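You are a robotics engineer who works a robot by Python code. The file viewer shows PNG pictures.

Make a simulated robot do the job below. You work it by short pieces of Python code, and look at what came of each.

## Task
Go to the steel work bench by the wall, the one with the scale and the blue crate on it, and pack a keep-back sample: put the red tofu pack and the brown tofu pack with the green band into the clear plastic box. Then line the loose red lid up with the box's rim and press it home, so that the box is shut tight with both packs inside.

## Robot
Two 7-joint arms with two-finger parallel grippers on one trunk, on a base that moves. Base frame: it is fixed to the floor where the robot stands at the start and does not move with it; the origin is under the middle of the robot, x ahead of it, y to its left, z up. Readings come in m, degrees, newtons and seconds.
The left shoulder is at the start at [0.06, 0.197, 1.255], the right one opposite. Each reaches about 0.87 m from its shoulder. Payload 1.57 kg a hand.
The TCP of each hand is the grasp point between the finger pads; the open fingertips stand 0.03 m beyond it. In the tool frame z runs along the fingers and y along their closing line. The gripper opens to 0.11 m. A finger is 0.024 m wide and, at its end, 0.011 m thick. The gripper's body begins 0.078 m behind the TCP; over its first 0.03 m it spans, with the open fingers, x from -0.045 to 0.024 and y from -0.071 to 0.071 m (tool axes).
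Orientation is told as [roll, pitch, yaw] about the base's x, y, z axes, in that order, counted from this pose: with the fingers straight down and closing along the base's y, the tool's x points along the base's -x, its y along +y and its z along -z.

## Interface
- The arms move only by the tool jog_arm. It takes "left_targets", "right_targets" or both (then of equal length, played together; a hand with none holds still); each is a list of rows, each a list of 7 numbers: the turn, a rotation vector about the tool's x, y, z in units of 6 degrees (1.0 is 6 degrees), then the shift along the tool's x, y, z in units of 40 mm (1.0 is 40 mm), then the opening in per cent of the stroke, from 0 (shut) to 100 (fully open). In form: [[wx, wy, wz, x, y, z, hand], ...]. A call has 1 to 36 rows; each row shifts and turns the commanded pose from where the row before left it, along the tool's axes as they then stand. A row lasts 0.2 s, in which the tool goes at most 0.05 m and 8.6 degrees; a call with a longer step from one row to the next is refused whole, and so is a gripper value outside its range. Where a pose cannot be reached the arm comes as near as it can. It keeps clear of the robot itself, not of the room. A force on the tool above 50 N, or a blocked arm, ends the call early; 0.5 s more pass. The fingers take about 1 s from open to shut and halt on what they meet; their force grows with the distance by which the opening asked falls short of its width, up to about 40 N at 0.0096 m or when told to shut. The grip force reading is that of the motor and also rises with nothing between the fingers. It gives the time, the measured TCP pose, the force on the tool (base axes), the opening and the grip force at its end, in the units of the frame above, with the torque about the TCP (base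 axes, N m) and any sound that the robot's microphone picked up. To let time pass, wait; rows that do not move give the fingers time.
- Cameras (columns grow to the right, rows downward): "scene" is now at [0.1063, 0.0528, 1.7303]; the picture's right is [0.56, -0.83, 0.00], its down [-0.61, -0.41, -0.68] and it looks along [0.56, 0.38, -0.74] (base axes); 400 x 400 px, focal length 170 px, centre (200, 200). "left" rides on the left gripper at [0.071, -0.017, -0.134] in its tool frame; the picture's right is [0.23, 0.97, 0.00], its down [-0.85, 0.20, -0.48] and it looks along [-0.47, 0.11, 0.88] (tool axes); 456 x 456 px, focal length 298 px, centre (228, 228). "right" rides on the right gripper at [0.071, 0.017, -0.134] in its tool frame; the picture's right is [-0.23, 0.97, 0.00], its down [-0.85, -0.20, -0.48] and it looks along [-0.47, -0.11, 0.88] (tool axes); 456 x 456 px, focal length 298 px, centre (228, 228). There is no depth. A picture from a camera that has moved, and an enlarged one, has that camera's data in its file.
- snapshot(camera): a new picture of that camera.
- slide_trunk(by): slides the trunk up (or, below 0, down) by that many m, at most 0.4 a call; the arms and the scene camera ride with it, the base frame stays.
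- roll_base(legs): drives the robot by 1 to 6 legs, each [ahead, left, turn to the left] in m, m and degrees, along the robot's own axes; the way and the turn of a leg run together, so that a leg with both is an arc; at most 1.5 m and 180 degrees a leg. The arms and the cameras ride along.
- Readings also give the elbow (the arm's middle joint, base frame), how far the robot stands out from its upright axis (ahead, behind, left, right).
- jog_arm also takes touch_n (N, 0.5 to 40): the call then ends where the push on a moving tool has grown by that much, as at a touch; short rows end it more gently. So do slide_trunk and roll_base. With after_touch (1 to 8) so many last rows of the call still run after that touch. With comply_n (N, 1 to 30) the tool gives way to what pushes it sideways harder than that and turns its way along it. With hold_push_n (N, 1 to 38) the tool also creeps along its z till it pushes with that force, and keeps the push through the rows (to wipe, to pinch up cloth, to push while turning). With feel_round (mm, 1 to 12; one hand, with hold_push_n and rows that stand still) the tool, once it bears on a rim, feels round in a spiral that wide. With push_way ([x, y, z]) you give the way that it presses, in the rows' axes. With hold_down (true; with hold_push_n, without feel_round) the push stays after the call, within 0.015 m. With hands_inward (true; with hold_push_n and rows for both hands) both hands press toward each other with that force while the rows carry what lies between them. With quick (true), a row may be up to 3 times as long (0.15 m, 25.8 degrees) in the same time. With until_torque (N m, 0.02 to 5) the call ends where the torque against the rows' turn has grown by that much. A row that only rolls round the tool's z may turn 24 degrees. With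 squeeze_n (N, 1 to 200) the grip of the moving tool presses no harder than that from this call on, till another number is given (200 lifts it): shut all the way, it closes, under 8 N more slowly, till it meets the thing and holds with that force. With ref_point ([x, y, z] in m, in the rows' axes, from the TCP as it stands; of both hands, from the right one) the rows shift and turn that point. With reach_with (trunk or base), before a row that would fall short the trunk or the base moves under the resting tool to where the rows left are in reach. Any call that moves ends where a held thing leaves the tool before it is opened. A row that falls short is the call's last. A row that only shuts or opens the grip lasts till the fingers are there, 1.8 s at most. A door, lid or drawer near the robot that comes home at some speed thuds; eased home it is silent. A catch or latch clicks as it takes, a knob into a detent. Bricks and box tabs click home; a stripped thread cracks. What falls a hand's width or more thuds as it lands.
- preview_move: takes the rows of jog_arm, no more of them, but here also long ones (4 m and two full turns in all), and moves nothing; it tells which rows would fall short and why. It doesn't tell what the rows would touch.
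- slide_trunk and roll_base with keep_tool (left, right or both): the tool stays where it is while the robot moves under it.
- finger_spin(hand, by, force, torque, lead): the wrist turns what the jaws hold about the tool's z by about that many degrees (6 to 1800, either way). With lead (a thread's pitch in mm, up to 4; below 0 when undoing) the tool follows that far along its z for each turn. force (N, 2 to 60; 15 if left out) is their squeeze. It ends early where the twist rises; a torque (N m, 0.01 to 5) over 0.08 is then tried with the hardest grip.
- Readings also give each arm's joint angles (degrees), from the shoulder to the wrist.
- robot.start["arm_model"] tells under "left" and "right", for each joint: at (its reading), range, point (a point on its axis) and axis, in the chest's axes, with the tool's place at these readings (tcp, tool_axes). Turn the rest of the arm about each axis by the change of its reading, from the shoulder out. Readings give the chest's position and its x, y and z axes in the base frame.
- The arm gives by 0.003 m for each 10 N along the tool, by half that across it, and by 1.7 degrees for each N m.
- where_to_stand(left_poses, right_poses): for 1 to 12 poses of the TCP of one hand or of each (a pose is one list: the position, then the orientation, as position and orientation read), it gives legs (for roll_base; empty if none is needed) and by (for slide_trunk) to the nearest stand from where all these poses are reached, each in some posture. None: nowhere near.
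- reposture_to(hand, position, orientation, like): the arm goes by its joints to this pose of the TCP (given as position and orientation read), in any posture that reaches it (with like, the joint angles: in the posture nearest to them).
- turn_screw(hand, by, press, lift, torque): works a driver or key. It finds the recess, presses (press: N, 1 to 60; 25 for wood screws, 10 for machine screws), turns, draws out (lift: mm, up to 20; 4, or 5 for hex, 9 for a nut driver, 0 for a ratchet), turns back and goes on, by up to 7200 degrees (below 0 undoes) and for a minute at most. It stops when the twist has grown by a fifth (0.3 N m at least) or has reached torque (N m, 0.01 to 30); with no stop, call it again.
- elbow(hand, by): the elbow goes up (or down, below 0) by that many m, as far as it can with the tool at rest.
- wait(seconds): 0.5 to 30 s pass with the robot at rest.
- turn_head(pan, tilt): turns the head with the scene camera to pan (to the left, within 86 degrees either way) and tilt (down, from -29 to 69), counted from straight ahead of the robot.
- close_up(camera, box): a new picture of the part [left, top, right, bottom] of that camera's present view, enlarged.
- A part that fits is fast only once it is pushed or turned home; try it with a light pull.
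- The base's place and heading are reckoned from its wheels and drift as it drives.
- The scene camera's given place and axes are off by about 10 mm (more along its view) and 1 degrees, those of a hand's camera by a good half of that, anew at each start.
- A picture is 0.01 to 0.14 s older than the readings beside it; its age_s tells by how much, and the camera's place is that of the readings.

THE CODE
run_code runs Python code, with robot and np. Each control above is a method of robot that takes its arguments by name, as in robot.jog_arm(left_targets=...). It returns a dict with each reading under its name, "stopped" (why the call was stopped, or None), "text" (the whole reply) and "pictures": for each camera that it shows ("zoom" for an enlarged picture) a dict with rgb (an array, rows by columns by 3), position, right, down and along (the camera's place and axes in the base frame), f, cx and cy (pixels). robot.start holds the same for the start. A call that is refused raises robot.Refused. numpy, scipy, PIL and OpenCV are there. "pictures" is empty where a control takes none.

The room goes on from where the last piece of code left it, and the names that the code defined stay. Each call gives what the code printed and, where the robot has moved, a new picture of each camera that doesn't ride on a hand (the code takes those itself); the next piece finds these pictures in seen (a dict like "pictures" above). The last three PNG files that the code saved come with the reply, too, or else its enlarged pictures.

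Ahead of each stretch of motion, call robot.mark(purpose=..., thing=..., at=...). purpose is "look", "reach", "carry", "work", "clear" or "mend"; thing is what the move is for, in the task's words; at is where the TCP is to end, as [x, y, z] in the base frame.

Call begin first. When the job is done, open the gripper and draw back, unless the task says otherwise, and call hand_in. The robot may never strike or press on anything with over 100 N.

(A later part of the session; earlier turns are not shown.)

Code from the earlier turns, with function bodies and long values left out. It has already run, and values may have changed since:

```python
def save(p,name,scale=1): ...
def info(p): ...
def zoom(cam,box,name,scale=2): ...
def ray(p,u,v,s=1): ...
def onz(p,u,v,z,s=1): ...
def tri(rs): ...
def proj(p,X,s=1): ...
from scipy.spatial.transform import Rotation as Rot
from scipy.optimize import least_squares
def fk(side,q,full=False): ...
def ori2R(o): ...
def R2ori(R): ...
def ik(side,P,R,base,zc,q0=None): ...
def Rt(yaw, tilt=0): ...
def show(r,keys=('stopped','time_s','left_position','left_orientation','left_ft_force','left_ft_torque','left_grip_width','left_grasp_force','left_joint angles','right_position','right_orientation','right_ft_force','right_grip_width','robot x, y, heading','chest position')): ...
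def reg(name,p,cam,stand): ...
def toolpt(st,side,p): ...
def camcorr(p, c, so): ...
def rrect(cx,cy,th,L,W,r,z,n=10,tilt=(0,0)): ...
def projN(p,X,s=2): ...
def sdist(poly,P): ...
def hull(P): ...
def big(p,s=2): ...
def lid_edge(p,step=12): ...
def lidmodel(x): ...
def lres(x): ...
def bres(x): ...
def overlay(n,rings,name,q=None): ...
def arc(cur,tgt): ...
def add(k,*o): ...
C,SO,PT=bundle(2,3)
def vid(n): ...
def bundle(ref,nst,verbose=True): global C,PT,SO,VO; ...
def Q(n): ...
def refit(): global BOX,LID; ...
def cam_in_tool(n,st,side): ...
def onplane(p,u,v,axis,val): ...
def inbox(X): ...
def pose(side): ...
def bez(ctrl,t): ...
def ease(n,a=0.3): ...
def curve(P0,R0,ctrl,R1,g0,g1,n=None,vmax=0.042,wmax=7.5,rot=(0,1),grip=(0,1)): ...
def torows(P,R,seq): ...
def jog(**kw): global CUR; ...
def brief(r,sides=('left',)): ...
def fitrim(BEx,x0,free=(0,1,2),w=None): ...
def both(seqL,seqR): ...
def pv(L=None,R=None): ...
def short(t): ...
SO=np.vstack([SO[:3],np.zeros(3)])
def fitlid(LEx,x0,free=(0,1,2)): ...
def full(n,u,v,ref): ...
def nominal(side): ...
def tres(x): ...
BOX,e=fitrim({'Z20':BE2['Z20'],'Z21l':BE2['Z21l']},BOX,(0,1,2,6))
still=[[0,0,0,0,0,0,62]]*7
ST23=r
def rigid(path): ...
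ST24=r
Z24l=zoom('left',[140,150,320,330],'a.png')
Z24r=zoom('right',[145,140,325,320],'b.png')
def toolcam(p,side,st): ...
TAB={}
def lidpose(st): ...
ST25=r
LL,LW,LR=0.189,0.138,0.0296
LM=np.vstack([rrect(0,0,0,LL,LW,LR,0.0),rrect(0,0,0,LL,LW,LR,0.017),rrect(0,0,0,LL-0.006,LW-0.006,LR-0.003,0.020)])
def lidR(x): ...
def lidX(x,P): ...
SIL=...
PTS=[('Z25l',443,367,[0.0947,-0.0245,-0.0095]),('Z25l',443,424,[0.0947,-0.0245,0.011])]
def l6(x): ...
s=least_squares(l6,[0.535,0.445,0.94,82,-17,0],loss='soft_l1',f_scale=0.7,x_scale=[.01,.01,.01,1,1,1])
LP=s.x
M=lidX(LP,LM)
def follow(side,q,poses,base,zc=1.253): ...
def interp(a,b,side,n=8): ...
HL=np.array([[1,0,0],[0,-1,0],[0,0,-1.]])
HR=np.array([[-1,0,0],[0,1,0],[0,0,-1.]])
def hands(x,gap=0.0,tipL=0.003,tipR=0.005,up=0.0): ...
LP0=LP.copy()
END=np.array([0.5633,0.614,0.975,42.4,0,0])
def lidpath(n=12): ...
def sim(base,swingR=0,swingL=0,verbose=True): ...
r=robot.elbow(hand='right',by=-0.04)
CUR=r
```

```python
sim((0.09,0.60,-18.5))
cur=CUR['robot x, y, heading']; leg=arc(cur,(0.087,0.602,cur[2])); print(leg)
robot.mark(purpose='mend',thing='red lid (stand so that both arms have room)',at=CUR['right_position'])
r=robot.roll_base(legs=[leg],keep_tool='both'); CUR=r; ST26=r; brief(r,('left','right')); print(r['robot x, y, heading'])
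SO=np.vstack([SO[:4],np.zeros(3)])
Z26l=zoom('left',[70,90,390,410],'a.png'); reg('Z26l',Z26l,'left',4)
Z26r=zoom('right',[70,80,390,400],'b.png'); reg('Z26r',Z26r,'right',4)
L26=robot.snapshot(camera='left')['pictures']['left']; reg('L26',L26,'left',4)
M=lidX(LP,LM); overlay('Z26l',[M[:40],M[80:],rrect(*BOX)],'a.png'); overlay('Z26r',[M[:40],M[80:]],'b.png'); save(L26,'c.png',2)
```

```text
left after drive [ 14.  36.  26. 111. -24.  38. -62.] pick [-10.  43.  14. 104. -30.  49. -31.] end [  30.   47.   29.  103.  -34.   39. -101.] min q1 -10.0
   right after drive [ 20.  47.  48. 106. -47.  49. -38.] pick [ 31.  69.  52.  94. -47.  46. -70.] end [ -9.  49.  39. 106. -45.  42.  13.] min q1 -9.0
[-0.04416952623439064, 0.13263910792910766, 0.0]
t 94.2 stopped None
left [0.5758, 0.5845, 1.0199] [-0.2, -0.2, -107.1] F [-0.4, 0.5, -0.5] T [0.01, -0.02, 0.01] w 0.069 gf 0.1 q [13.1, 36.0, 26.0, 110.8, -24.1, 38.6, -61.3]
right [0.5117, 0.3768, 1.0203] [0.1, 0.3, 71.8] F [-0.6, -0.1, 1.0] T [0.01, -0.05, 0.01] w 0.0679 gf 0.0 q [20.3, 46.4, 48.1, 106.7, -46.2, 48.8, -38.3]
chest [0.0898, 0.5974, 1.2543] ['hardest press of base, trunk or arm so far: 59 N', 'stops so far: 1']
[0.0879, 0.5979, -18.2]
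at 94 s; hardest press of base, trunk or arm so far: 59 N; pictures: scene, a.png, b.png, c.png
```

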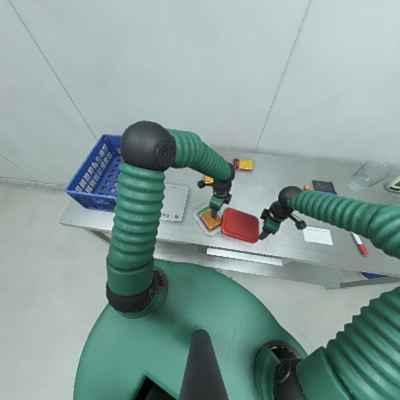

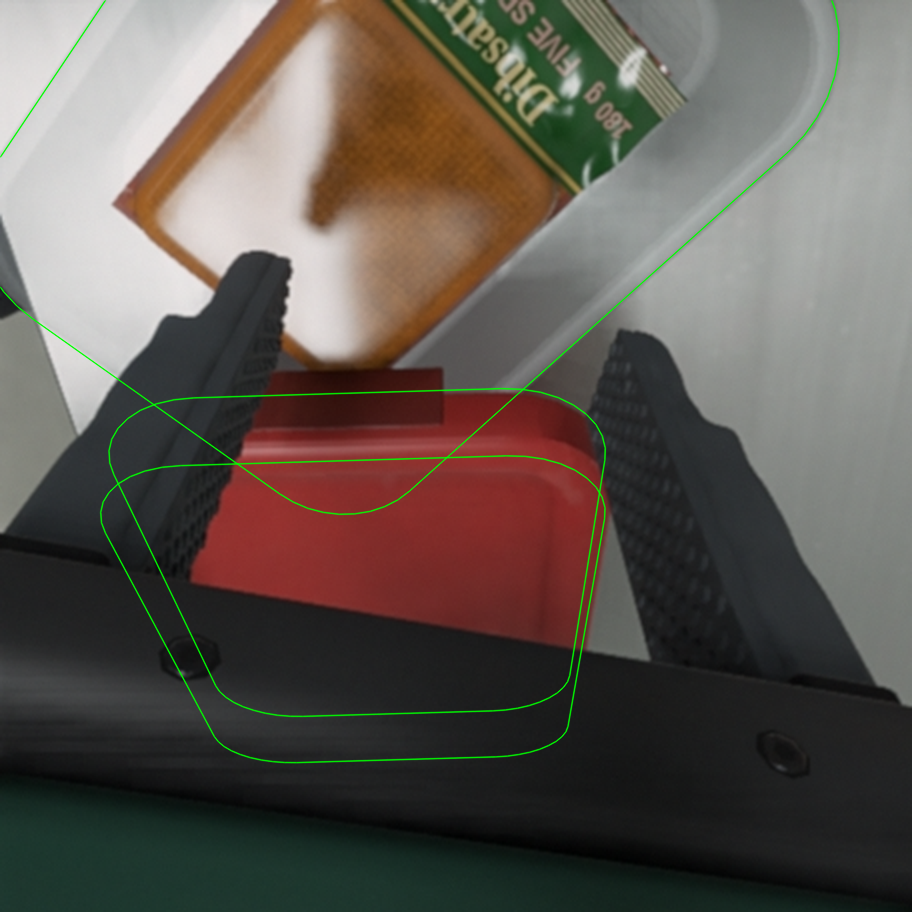

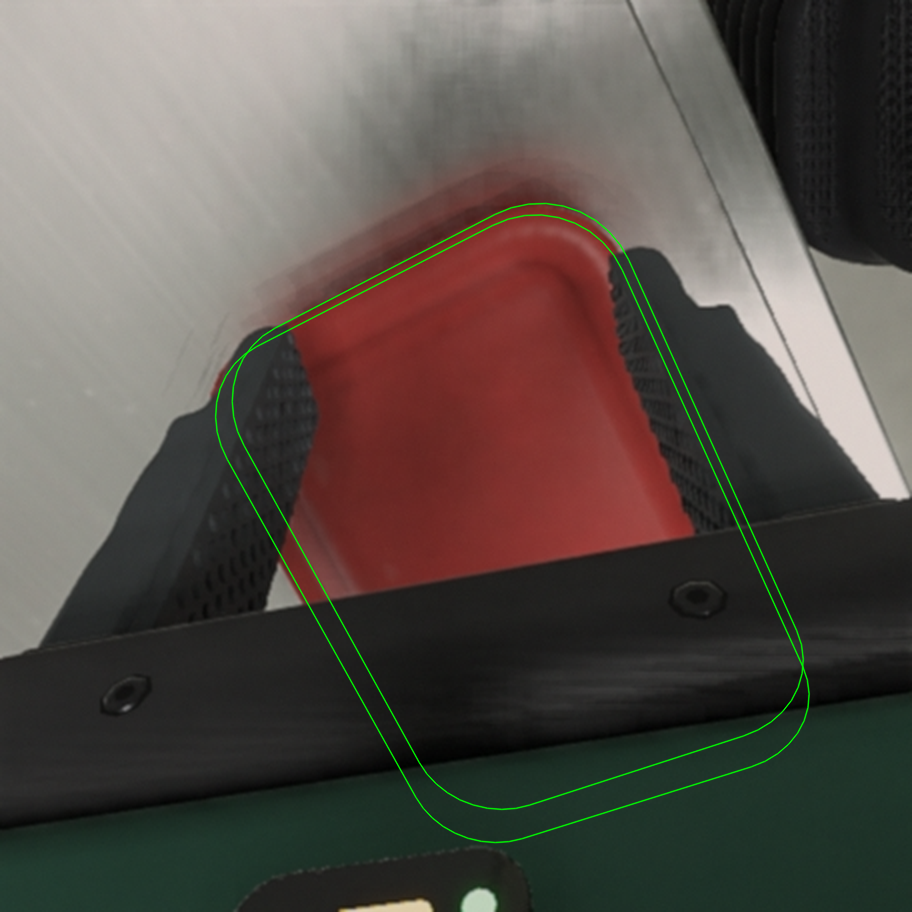

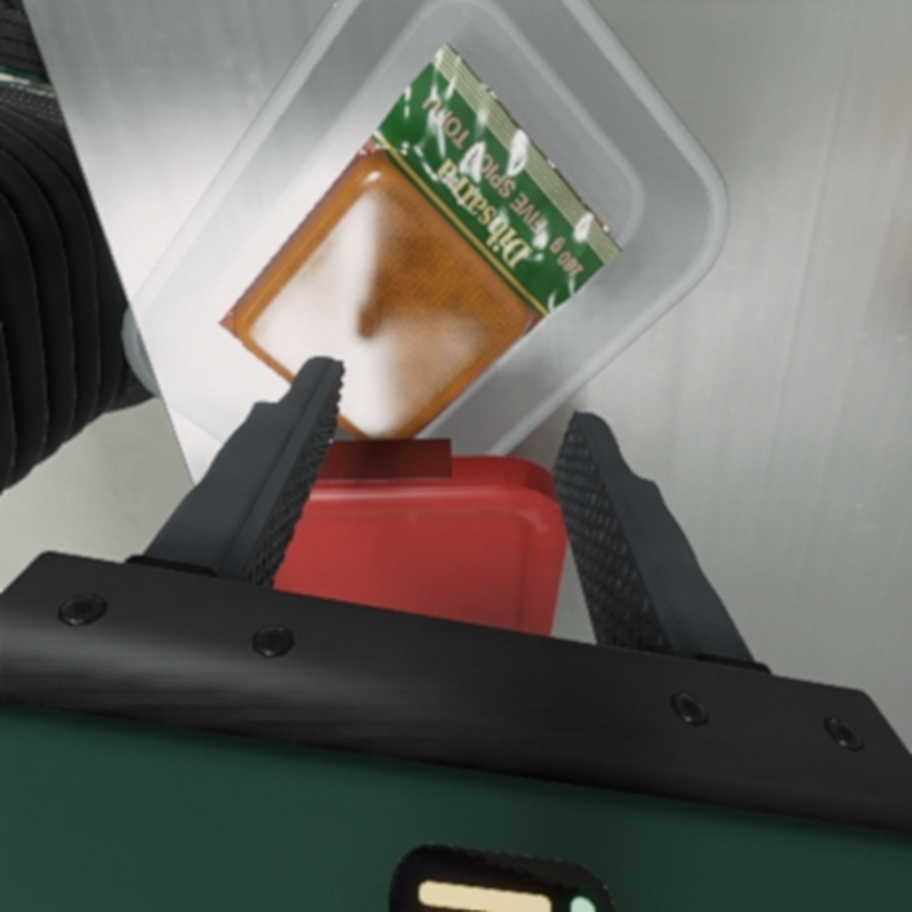

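```python
(pL,RLt),_=hands(LP0,0.006,up=0.014); _,(pR,RRt)=hands(LP0,0.006,up=0.022); nz=lidR(LP0)[:,2]
PL,R_L=pose('left'); PR,R_R=pose('right')
sL=curve(PL,R_L,[pL+nz*0.012,pL],RLt,62,62,n=8); sR=curve(PR,R_R,[pR+nz*0.04,pR],RRt,62,62,n=8)
kw=both(sL,sR); t=robot.preview_move(**kw)['text']; print(t,pL,pR)
if t.startswith('every'):
    robot.mark(purpose='mend',thing='red lid',at=hands(LP0)[1][0].tolist())
    r=jog(**kw); brief(r,('left','right')); ST27=r
    Z27l=zoom('left',[100,110,360,370],'a.png'); reg('Z27l',Z27l,'left',4)
    Z27r=zoom('right',[100,100,360,360],'b.png'); reg('Z27r',Z27r,'right',4)
    Z27s=zoom('scene',[185,180,295,290],'c.png'); reg('Z27s',Z27s,'scene',4)
    TC=np.array([[sx*0.0947,y,z] for sx in(1,-1) for y,z in[(-0.0245,-0.0095),(0.0245,-0.0095),(0.0245,0.011),(-0.0245,0.011)]])
    print(projN(Q('Z27l'),lidX(LP,TC[:4])).round(),projN(Q('Z27r'),lidX(LP,TC[4:])).round())
```

```text
every row is in reach [0.5489 0.5622 1.0104] [0.5372 0.3441 0.9557]
t 97.0 stopped None
left [0.55, 0.5625, 1.0111] [-0.4, 16.7, -92.9] F [0.0, 0.6, 0.4] T [-0.04, -0.01, 0.0] w 0.069 gf 0.0 q [-8.7, 40.0, 15.0, 104.7, -29.8, 51.0, -31.6]
right [0.5364, 0.3462, 0.955] [0.7, -16.6, 87.2] F [0.4, -0.7, 0.0] T [-0.01, 0.0, -0.01] w 0.0679 gf 0.0 q [32.6, 66.3, 53.0, 95.5, -44.8, 47.4, -71.5]
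chest [0.0907, 0.596, 1.254] ["left joints allow a turn about the tool's z of: [160.0, -110.0]", "right joints allow a turn about the tool's z of: [310.0, -110.0]", 'hardest press of base, trunk or arm so far: 59 N', 'stops so far: 1']
[[535. 390.]
 [297. 342.]
 [283. 390.]
 [543. 441.]] [[355. 373.]
 [582. 328.]
 [593. 369.]
 [346. 417.]]
at 97 s; hardest press of base, trunk or arm so far: 59 N; pictures: scene, a.png, b.png, c.png
```

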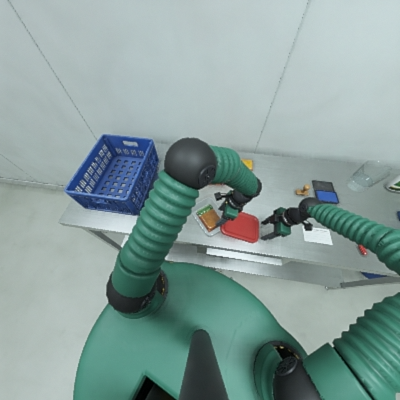

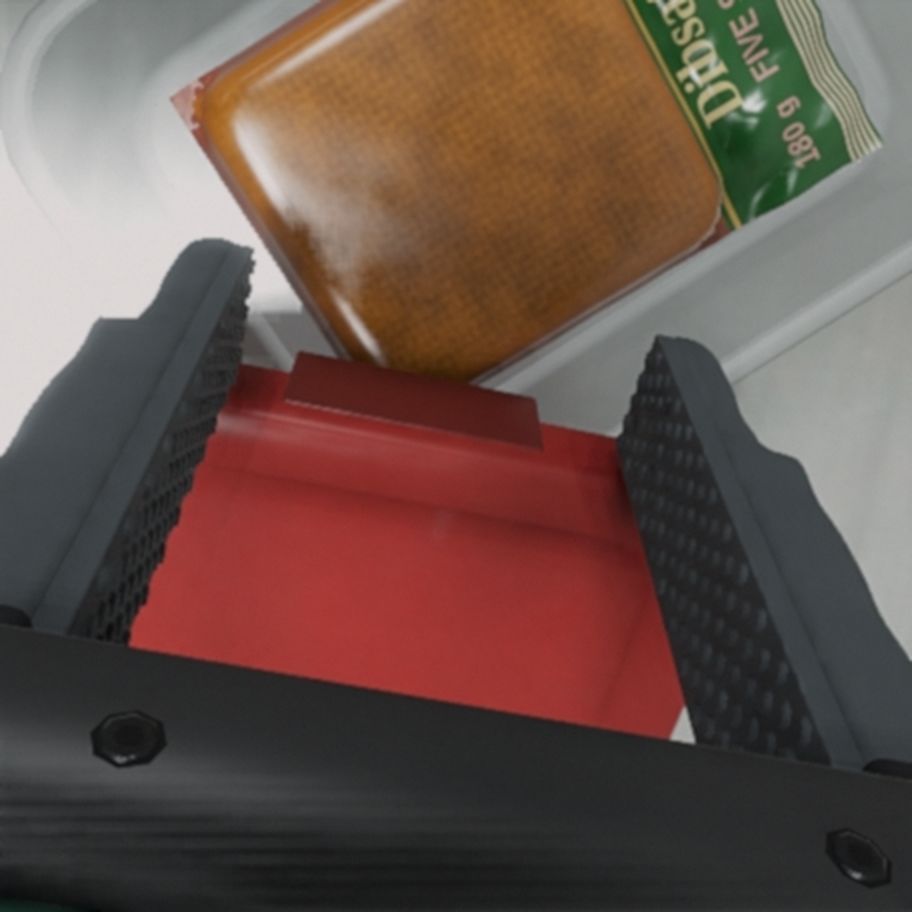

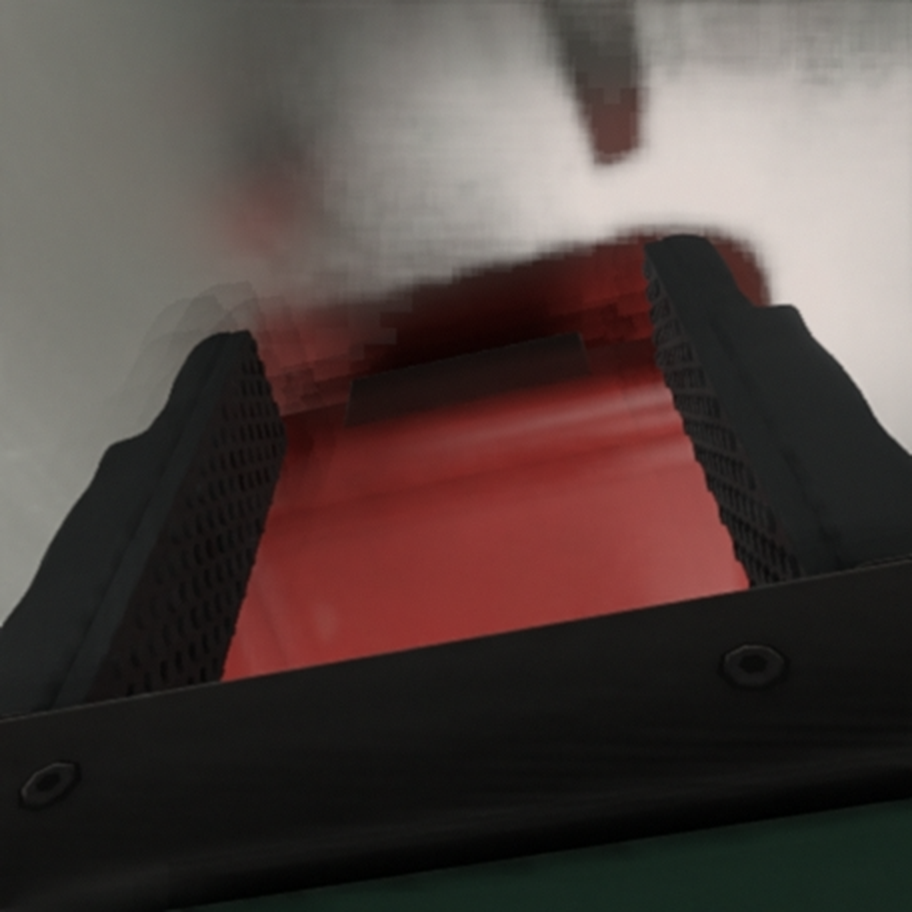

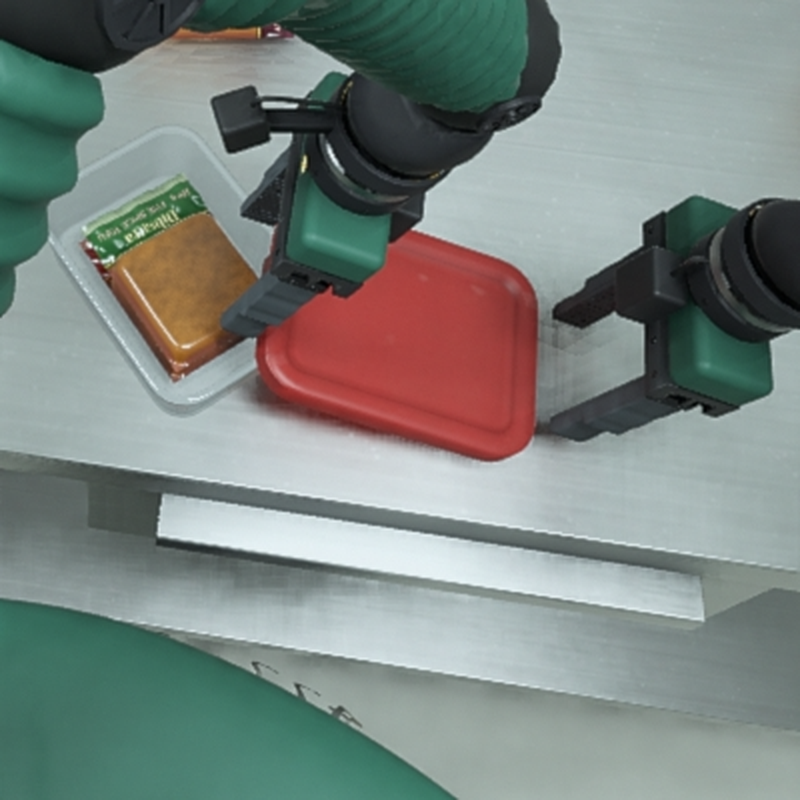

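```python
(pL,RLt),(pR,RRt)=hands(LP0,0.003,tipL=0.002,tipR=0.005)
PL,R_L=pose('left'); PR,R_R=pose('right')
sL=curve(PL,R_L,[pL+nz*0.006+lidR(LP0)[:,0]*0.002,pL],RLt,62,62,n=4); sR=curve(PR,R_R,[pR+nz*0.01-lidR(LP0)[:,0]*0.002,pR],RRt,62,62,n=4)
robot.mark(purpose='mend',thing='red lid',at=pR.tolist())
r=jog(**both(sL,sR)); brief(r,('left','right')); print(pL,pR)
if r['stopped'] is None and abs(r['left_ft_force'][2])<2.5 and abs(r['right_ft_force'][2])<2.5:
    r=jog(left_targets=still,right_targets=still,hold_push_n=7,hands_inward=True); brief(r,('left','right')); ST28=r
Z28l=zoom('left',[140,150,320,330],'a.png'); reg('Z28l',Z28l,'left',4)
Z28r=zoom('right',[145,140,325,320],'b.png'); reg('Z28r',Z28r,'right',4)
Z28s=zoom('scene',[185,180,295,290],'c.png'); reg('Z28s',Z28s,'scene',4)
```

```text
t 98.2 stopped None
left [0.5485, 0.5623, 0.9933] [-0.5, 16.7, -92.9] F [-0.1, 0.6, 0.0] T [-0.01, -0.02, 0.01] w 0.069 gf 0.0 q [-9.2, 42.0, 14.2, 105.0, -30.7, 48.8, -30.5]
right [0.5402, 0.3524, 0.9354] [0.8, -16.8, 86.7] F [0.2, -0.2, -0.9] T [-0.02, 0.02, 0.0] w 0.0679 gf 0.1 q [30.7, 68.4, 51.1, 94.7, -45.9, 45.2, -70.5]
chest [0.0908, 0.596, 1.2541] ["left joints allow a turn about the tool's z of: [160.0, -110.0]", "right joints allow a turn about the tool's z of: [310.0, -110.0]", 'hardest press of base, trunk or arm so far: 59 N', 'stops so far: 1']
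[0.5488 0.5636 0.9952] [0.5375 0.3532 0.9355]
t 99.7 stopped None
left [0.549, 0.5615, 0.9938] [-0.5, 16.7, -93.2] F [1.8, 6.8, 2.0] T [0.11, -0.1, 0.15] w 0.069 gf 1.0 q [-9.5, 42.4, 14.3, 104.2, -30.6, 49.4, -30.5]
right [0.5384, 0.3553, 0.9371] [0.7, -16.5, 87.0] F [-1.5, -7.0, -1.9] T [-0.16, -0.04, 0.14] w 0.0682 gf 1.1 q [30.2, 67.8, 51.0, 95.2, -46.0, 45.1, -69.9]
chest [0.0907, 0.5961, 1.254] ['left_mean force: [1.44, 4.99, 1.61]', 'right_mean force: [-1.38, -5.23, -0.84]', "left joints allow a turn about the tool's z of: [160.0, -100.0]", "right joints allow a turn about the tool's z of: [310.0, -110.0]", 'hardest press of base, trunk or arm so far: 59 N', 'stops so far: 1']
at 100 s; hardest press of base, trunk or arm so far: 59 N; pictures: scene, a.png, b.png, c.png
```

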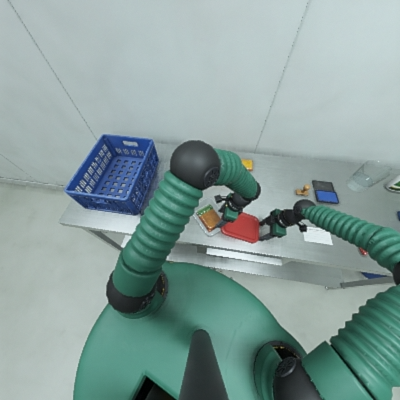

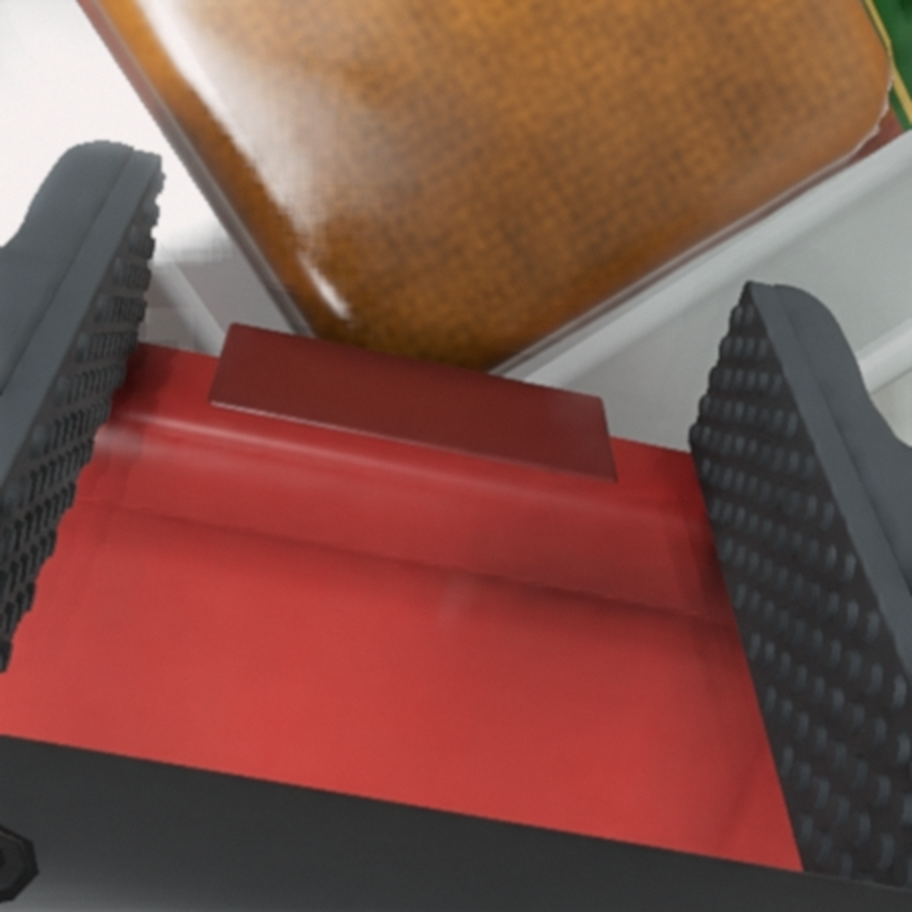

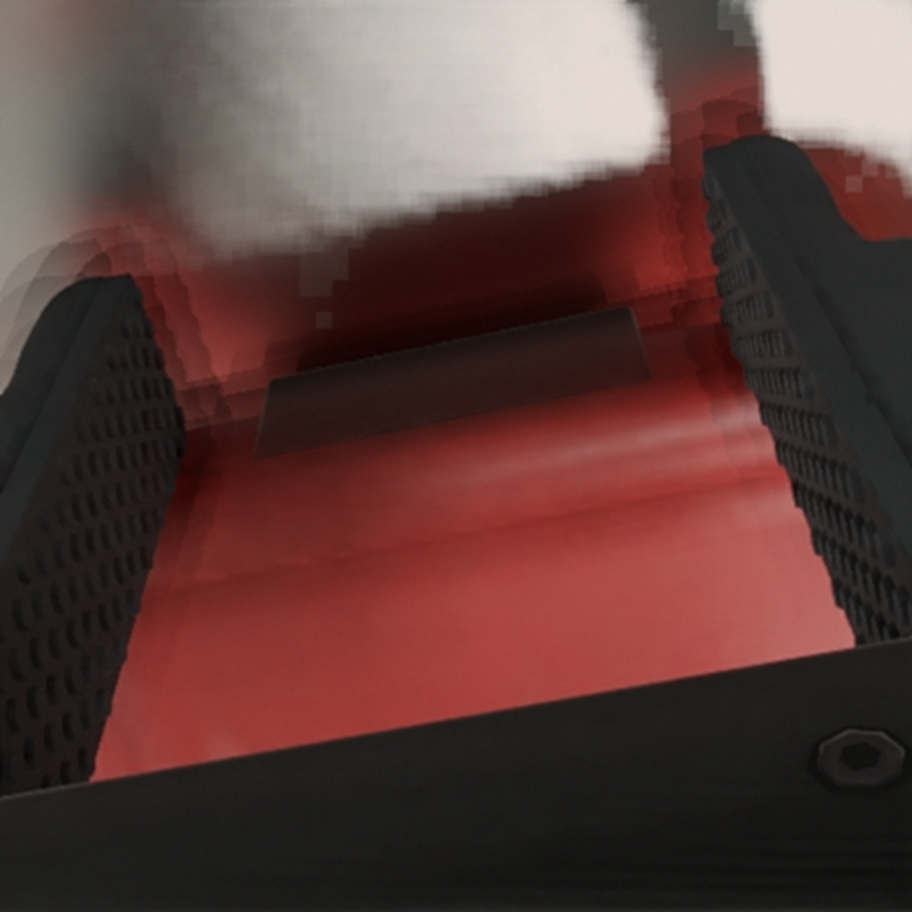

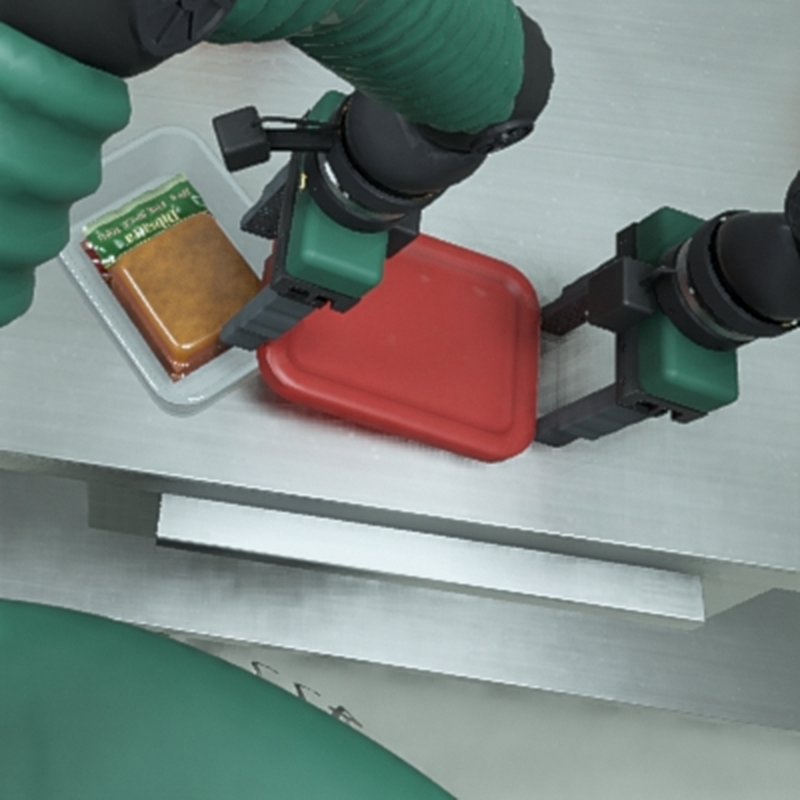

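```python
def tabs(side,p,st,pts):
    T=toolcam(p,side,st); X=np.array([onplane(T,u,v,0,-0.0115) for u,v in pts]); return X
XL=tabs('left',Z28l,ST28,[(231,323),(602,398),(211,403),(616,480)]); XR=tabs('right',Z28r,ST28,[(271,380),(631,307),(257,458),(649,379)]); print(XL,XR)
# heights relative to the first (level, on the bench) grip, which removes each camera's own bias
TAB0=dict(TAB); z0={'left':ST23['left_position'][2],'right':ST23['right_position'][2]}
TAB={'left':XL.mean(0),'right':XR.mean(0)}
for s_ in TAB: TAB[s_][2]=TAB[s_][2]-TAB0[s_][2]+(z0[s_]-0.9095)   # point 9.5 mm above the tab's foot = skirt's lower edge
print(TAB)
def lidframe(st):
    a=toolpt(st,'left',TAB['left']); b=toolpt(st,'right',TAB['right']); x=(a-b)/np.linalg.norm(a-b)
    y=(ori2R(st['right_orientation'])[:,1]-ori2R(st['left_orientation'])[:,1])/2; y-=x*(x@y); y/=np.linalg.norm(y)
    return (a+b)/2,np.c_[x,y,np.cross(x,y)]
def lidmove(path,g=62):
    c,Rl=lidframe(CUR); PL,R_L=pose('left'); PR,R_R=pose('right'); sL=[];sR=[]
    for c1,R1 in path:
        Z=R1@Rl.T; sL.append((c1+Z@(PL-c),Z@R_L,g)); sR.append((c1+Z@(PR-c),Z@R_R,g))
    return sL,sR
def to(c1,R1,n,lift=0):
    c,Rl=lidframe(CUR); rv=Rot.from_matrix(R1@Rl.T).as_rotvec()
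    return [(c+(np.array(c1)-c)*s_+[0,0,lift*np.sin(np.pi*s_)],Rot.from_rotvec(rv*s_).as_matrix()@Rl) for s_ in ease(n)]
def predict(sL,sR):
    b=(CUR['chest position'][0],CUR['chest position'][1],CUR['robot x, y, heading'][2])
    for side,sq in(('left',sL),('right',sR)):
        Qs=follow(side,CUR[side+'_joint angles'],[(a,b_) for a,b_,_ in sq],b); print(side,'min q1',Qs[:,0].min().round(),'end',Qs[-1].round())
Rz=lambda a:Rot.from_euler('z',a,degrees=True).as_matrix()
c,Rl=lidframe(CUR); print(c,Rot.from_matrix(Rl).as_euler('ZYX',degrees=True))
hd=Rot.from_matrix(Rl).as_euler('ZYX',degrees=True)[0]
sL,sR=lidmove(to([c[0],c[1]+0.002,0.99],Rz(hd),9)); predict(sL,sR)
robot.mark(purpose='carry',thing='red lid',at=[0.485,0.542,0.985])
r=jog(**both(sL,sR),hold_push_n=7,hands_inward=True); brief(r,('left','right')); ST29=r
c,Rl=lidframe(CUR); print(c,Rot.from_matrix(Rl).as_euler('ZYX',degrees=True))
Z29l=zoom('left',[140,150,320,330],'a.png'); reg('Z29l',Z29l,'left',4)
Z29r=zoom('right',[145,140,325,320],'b.png'); reg('Z29r',Z29r,'right',4)
Z29s=zoom('scene',[185,180,295,290],'c.png'); reg('Z29s',Z29s,'scene',4)
```

```text
[[-0.0115 -0.0234  0.0342]
 [-0.0115  0.0238  0.0349]
 [-0.0115 -0.023   0.014 ]
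 [-0.0115  0.0237  0.0152]] [[-0.0115 -0.0229  0.0444]
 [-0.0115  0.0257  0.0442]
 [-0.0115 -0.0227  0.0231]
 [-0.0115  0.0253  0.0233]]
{'left': array([-0.0115,  0.0003,  0.0225]), 'right': array([-0.0115,  0.0013,  0.0332])}
[0.5433 0.4664 0.9387] [ 86.493  -18.3881   0.7281]
left min q1 -9.0 end [ 10.  34.  24. 116. -22.  33. -47.]
right min q1 19.0 end [ 19.  50.  49.  99. -48.  54. -54.]
t 102.0 stopped None
left [0.5482, 0.5762, 1.0107] [-0.1, -1.3, -92.8] F [1.8, 6.8, -0.9] T [0.12, 0.05, 0.08] w 0.0688 gf 0.5 q [9.5, 34.0, 23.4, 116.4, -21.7, 33.1, -46.1]
right [0.5362, 0.3613, 1.026] [0.0, 2.3, 87.1] F [-1.6, -6.4, -0.8] T [-0.16, 0.0, 0.16] w 0.0682 gf 0.9 q [18.6, 49.4, 48.0, 99.8, -48.0, 53.5, -54.7]
chest [0.0896, 0.5973, 1.2532] ["left joints allow a turn about the tool's z of: [160.0, -200.0]", "right joints allow a turn about the tool's z of: [270.0, -130.0]", 'hardest press of base, trunk or arm so far: 59 N', 'stops so far: 1']
[0.5416 0.4679 0.9904] [86.2948  1.1746  0.0325]
at 102 s; hardest press of base, trunk or arm so far: 59 N; pictures: scene, a.png, b.png, c.png
```

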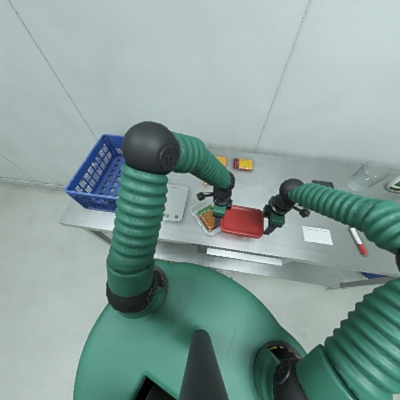

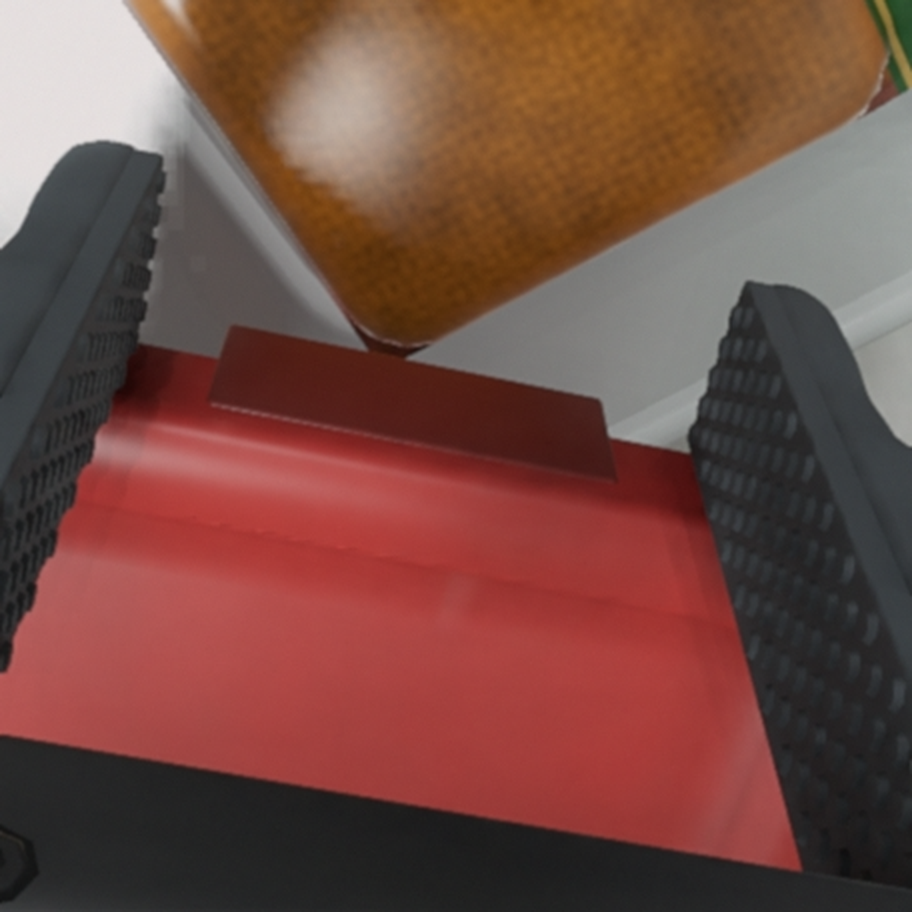

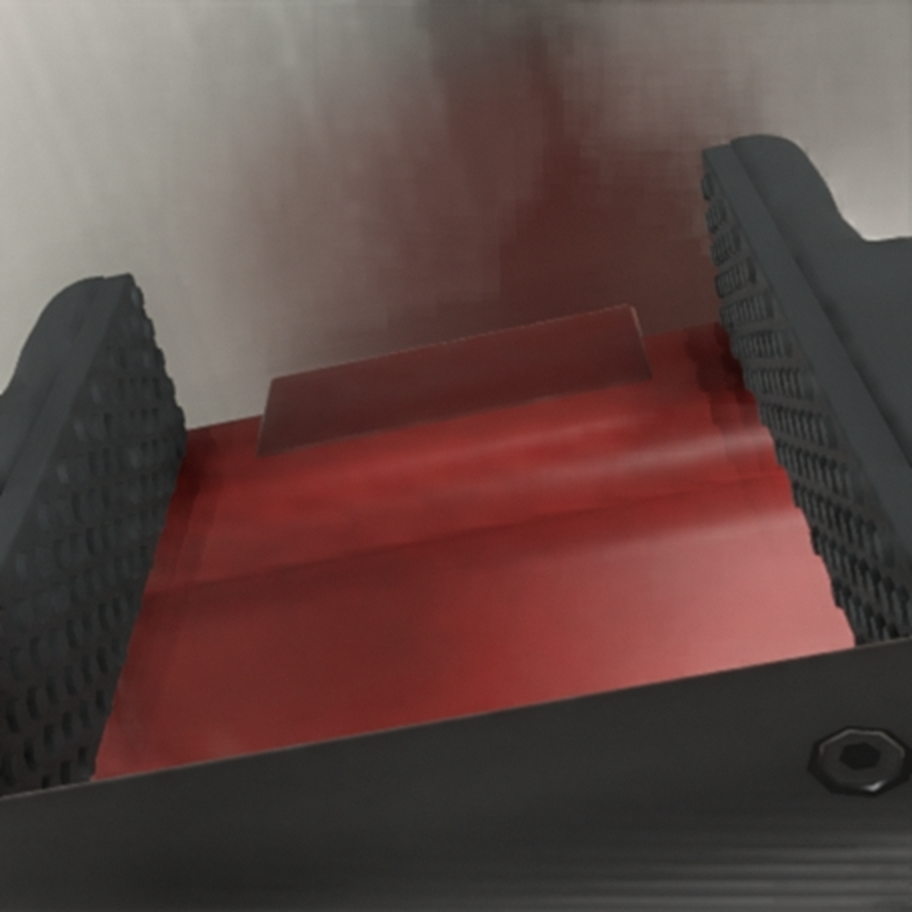

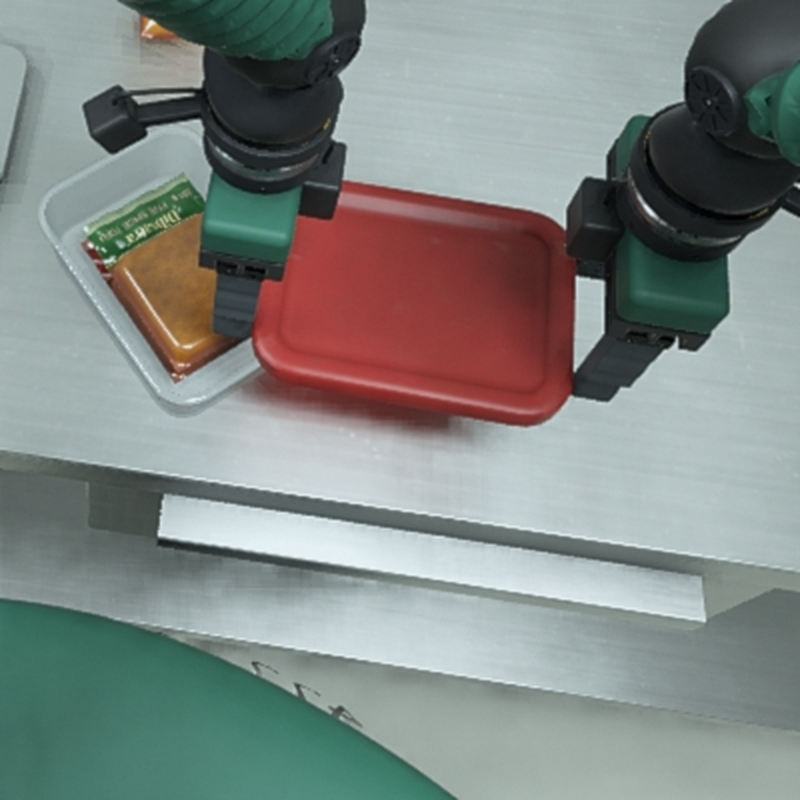

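```python
def fixcam(p,side): return dict(camcorr(nominal(side),C[side],np.zeros(3)),f=p['f'],cx=p['cx'],cy=p['cy'])
def tabfit(side,p,pts):
    T=fixcam(p,side); X=np.array([onplane(T,u,v,0,-0.0115) for u,v in pts])
    def f(x):
        P=np.array([[x[0]+k*sy*0.0245,x[1]+sy*0.0245,x[2]+dz+x[3]*sy*0.0245] for (sy,dz),k in zip([(-1,0.01),(1,0.01),(-1,-0.01),(1,-0.01)],[x[4]]*4)])
        return np.r_[(projN(T,P)-np.array(pts)).ravel(),x[4]/0.01]
    s=least_squares(f,[-0.0115,0,0.025,0,0],x_scale=0.01); return X,s.x,np.abs(s.fun).max()
for nm,side,p,pts in [('L first','left',Z24l,[(222,334),(601,411),(201,417),(616,498)]),('L now','left',Z29l,[(231,325),(601,399),(210,404),(616,480)]),
                      ('R first','right',Z24r,[(272,410),(651,334),(256,492),(669,412)]),('R now','right',Z29r,[(272,379),(632,305),(257,456),(652,378)])]:
    X,x,e=tabfit(side,p,pts); print(nm,X.mean(0),x,round(e,1)); TAB0[nm]=X.mean(0)
print(z0)
```

```text
L first [-0.0115 -0.0003  0.0233] [-0.0136  0.0001  0.0271  0.0106 -0.0046] 2.3
L now [-0.0115  0.0002  0.0266] [-0.0143  0.0007  0.0316  0.0237 -0.0043] 1.7
R first [-0.0115  0.0006  0.0221] [-0.0134  0.0003  0.0256 -0.0091  0.0022] 2.7
R now [-0.0115 -0.0002  0.0311] [-0.0135 -0.0007  0.0351 -0.0136  0.0059] 2.6
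{'left': 0.9346, 'right': 0.9333}
at 102 s; hardest press of base, trunk or arm so far: 59 N; pictures: none, as the robot has not moved
```

```python
TAB={'left':np.array([-0.0125,0.0005,0.029]),'right':np.array([-0.0125,-0.0005,0.033])}
def eul(R): return Rot.from_matrix(R).as_euler('ZYX',degrees=True)
c,Rl=lidframe(CUR); print(c,eul(Rl))
sL,sR=lidmove(to([0.5633,0.6142,0.983],Rz(42.4),15,lift=0.008)); predict(sL,sR)
kw=both(sL,sR); t=robot.preview_move(**kw)['text']; print(t)
if t.startswith('every'):
    robot.mark(purpose='carry',thing='red lid',at=[0.485,0.542,0.985])
    r=jog(**kw,hold_push_n=7,hands_inward=True); brief(r,('left','right')); ST30=r
    c,Rl=lidframe(CUR); print(c,eul(Rl))
    Z30l=zoom('left',[70,90,390,410],'a.png'); reg('Z30l',Z30l,'left',4)
    Z30r=zoom('right',[70,80,390,400],'b.png'); reg('Z30r',Z30r,'right',4)
    Z30s=zoom('scene',[165,175,255,265],'c.png'); reg('Z30s',Z30s,'scene',4)
```

```text
[0.5426 0.4677 0.9873] [86.7745  3.1584  0.0293]
left min q1 10.0 end [  31.   43.   31.  104.  -34.   42. -100.]
right min q1 -8.0 end [ -8.  43.  40. 107. -40.  43.   9.]
every row is in reach
t 105.4 stopped None
left [0.636, 0.6748, 1.0118] [0.4, 1.2, -137.5] F [-0.7, 0.6, 0.8] T [0.01, 0.0, 0.01] w 0.0687 gf 0.1 q [30.5, 41.6, 31.9, 105.7, -33.5, 41.2, -98.8]
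right [0.4955, 0.555, 1.0153] [0.4, -1.1, 42.4] F [0.1, -0.4, -0.3] T [-0.03, 0.02, 0.0] w 0.0682 gf 0.1 q [-10.4, 44.3, 38.4, 103.9, -37.5, 44.1, 7.7]
chest [0.0905, 0.5984, 1.2535] ["left joints allow a turn about the tool's z of: [90.0, -330.0]", "right joints allow a turn about the tool's z of: [90.0, -200.0]", 'hardest press of base, trunk or arm so far: 59 N', 'stops so far: 1']
[0.5665 0.615  0.9825] [39.9855 -0.0019  0.0001]
at 105 s; hardest press of base, trunk or arm so far: 59 N; pictures: scene, a.png, b.png, c.png
```

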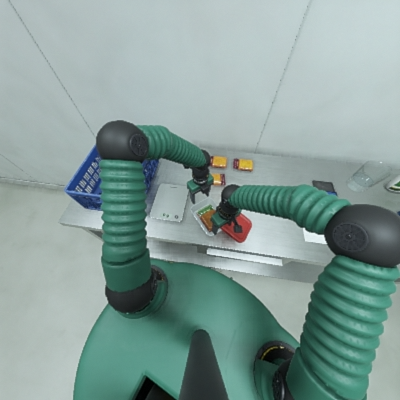

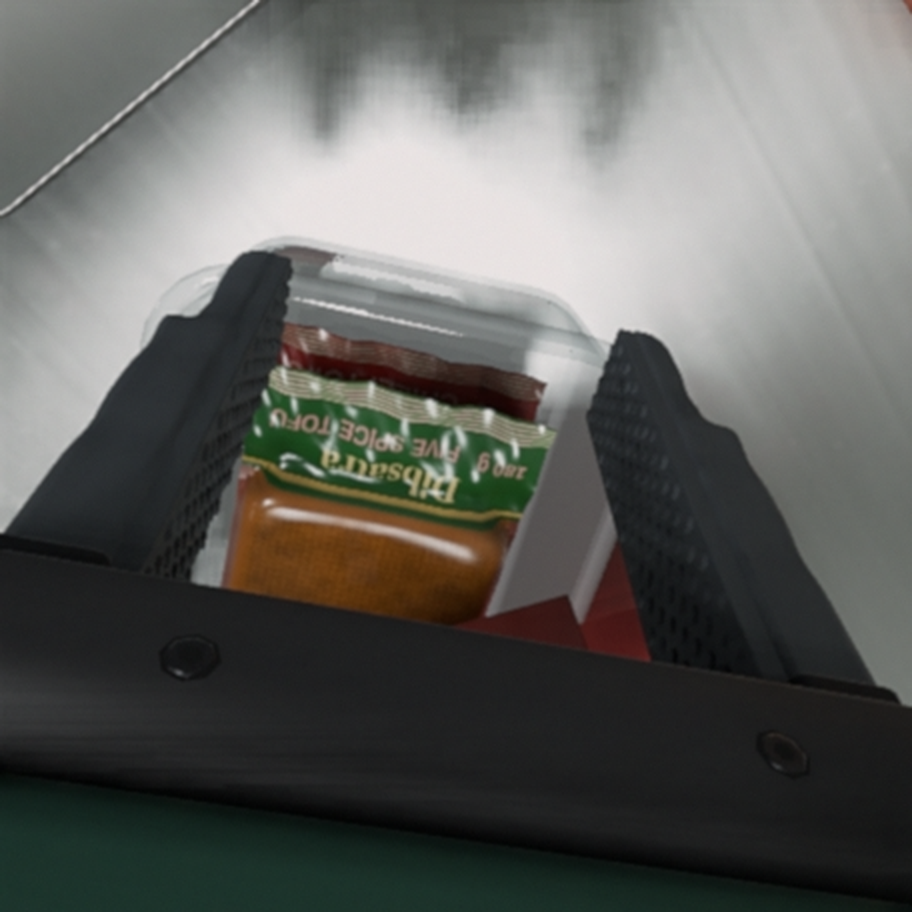

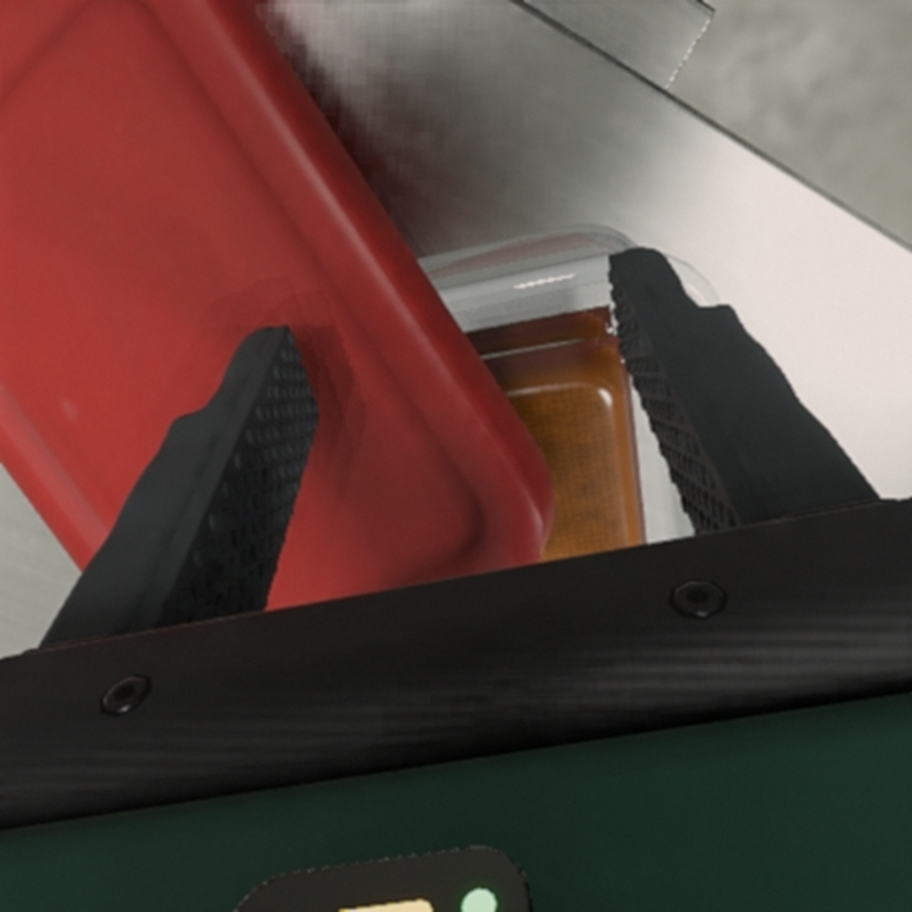

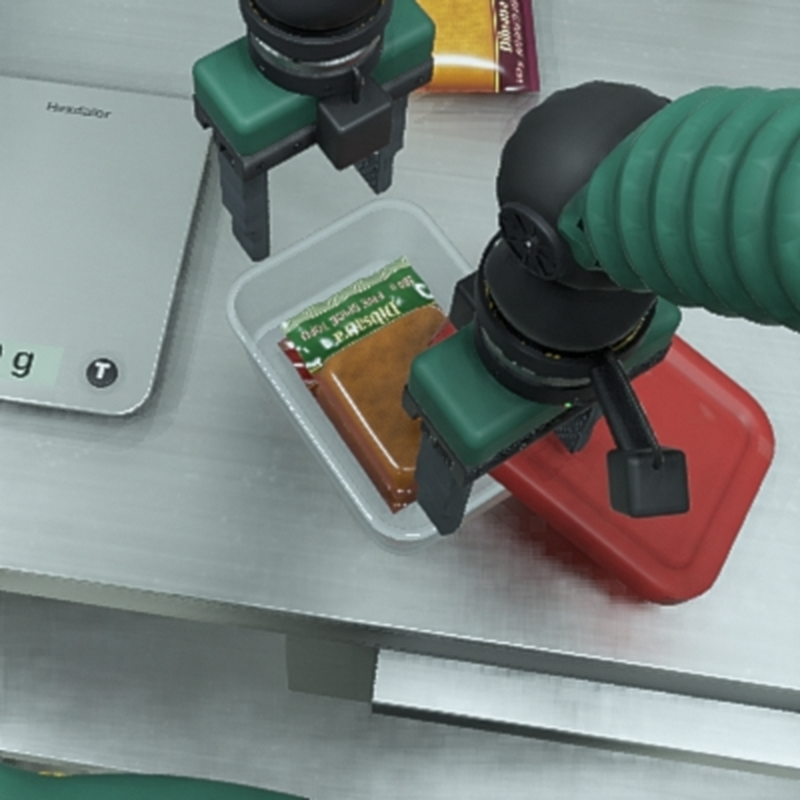

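```python
R30=robot.snapshot(camera='right')['pictures']['right']; reg('R30',R30,'right',4); overlay('R30',[rrect(*BOX)],'a.png')
overlay('Z30l',[rrect(*BOX)],'b.png')
Z30t=zoom('scene',[195,190,265,260],'c.png'); reg('Z30t',Z30t,'scene',4)
print(ST30['text'])
```

```text
time_s: 105.4
left_position: [0.636, 0.6748, 1.0118]
left_orientation: [0.4, 1.2, -137.5]
left_ft_force: [-0.7, 0.6, 0.8]
left_ft_torque: [0.01, 0.0, 0.01]
left_grip_width: 0.0687
left_grasp_force: 0.1
left_joint angles: [30.5, 41.6, 31.9, 105.7, -33.5, 41.2, -98.8]
left_elbow: [0.4334, 0.7959, 1.4664]
right_position: [0.4955, 0.555, 1.0153]
right_orientation: [0.4, -1.1, 42.4]
right_ft_force: [0.1, -0.4, -0.3]
right_ft_torque: [-0.03, 0.02, 0.0]
right_grip_width: 0.0682
right_grasp_force: 0.1
right_joint angles: [-10.4, 44.3, 38.4, 103.9, -37.5, 44.1, 7.7]
right_elbow: [0.3213, 0.3778, 1.4556]
left joints allow a turn about the tool's z of: [90.0, -330.0]
right joints allow a turn about the tool's z of: [90.0, -200.0]
trunk travel left (down, up): [-0.75, 0.24]
robot x, y, heading: [0.0879, 0.5977, -18.2]
stands out: [0.555, 0.328, 0.365, 0.306]
chest position: [0.0905, 0.5984, 1.2535]
chest axes: [[0.9499, -0.3126, -0.0026], [0.3126, 0.9499, -0.0014], [0.0029, 0.0005, 1.0]]
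head pan, tilt: [28.1, 58.1]
hardest press of base, trunk or arm so far: 59 N
stops so far: 1
at 105 s; hardest press of base, trunk or arm so far: 59 N; pictures: a.png, b.png, c.png
```

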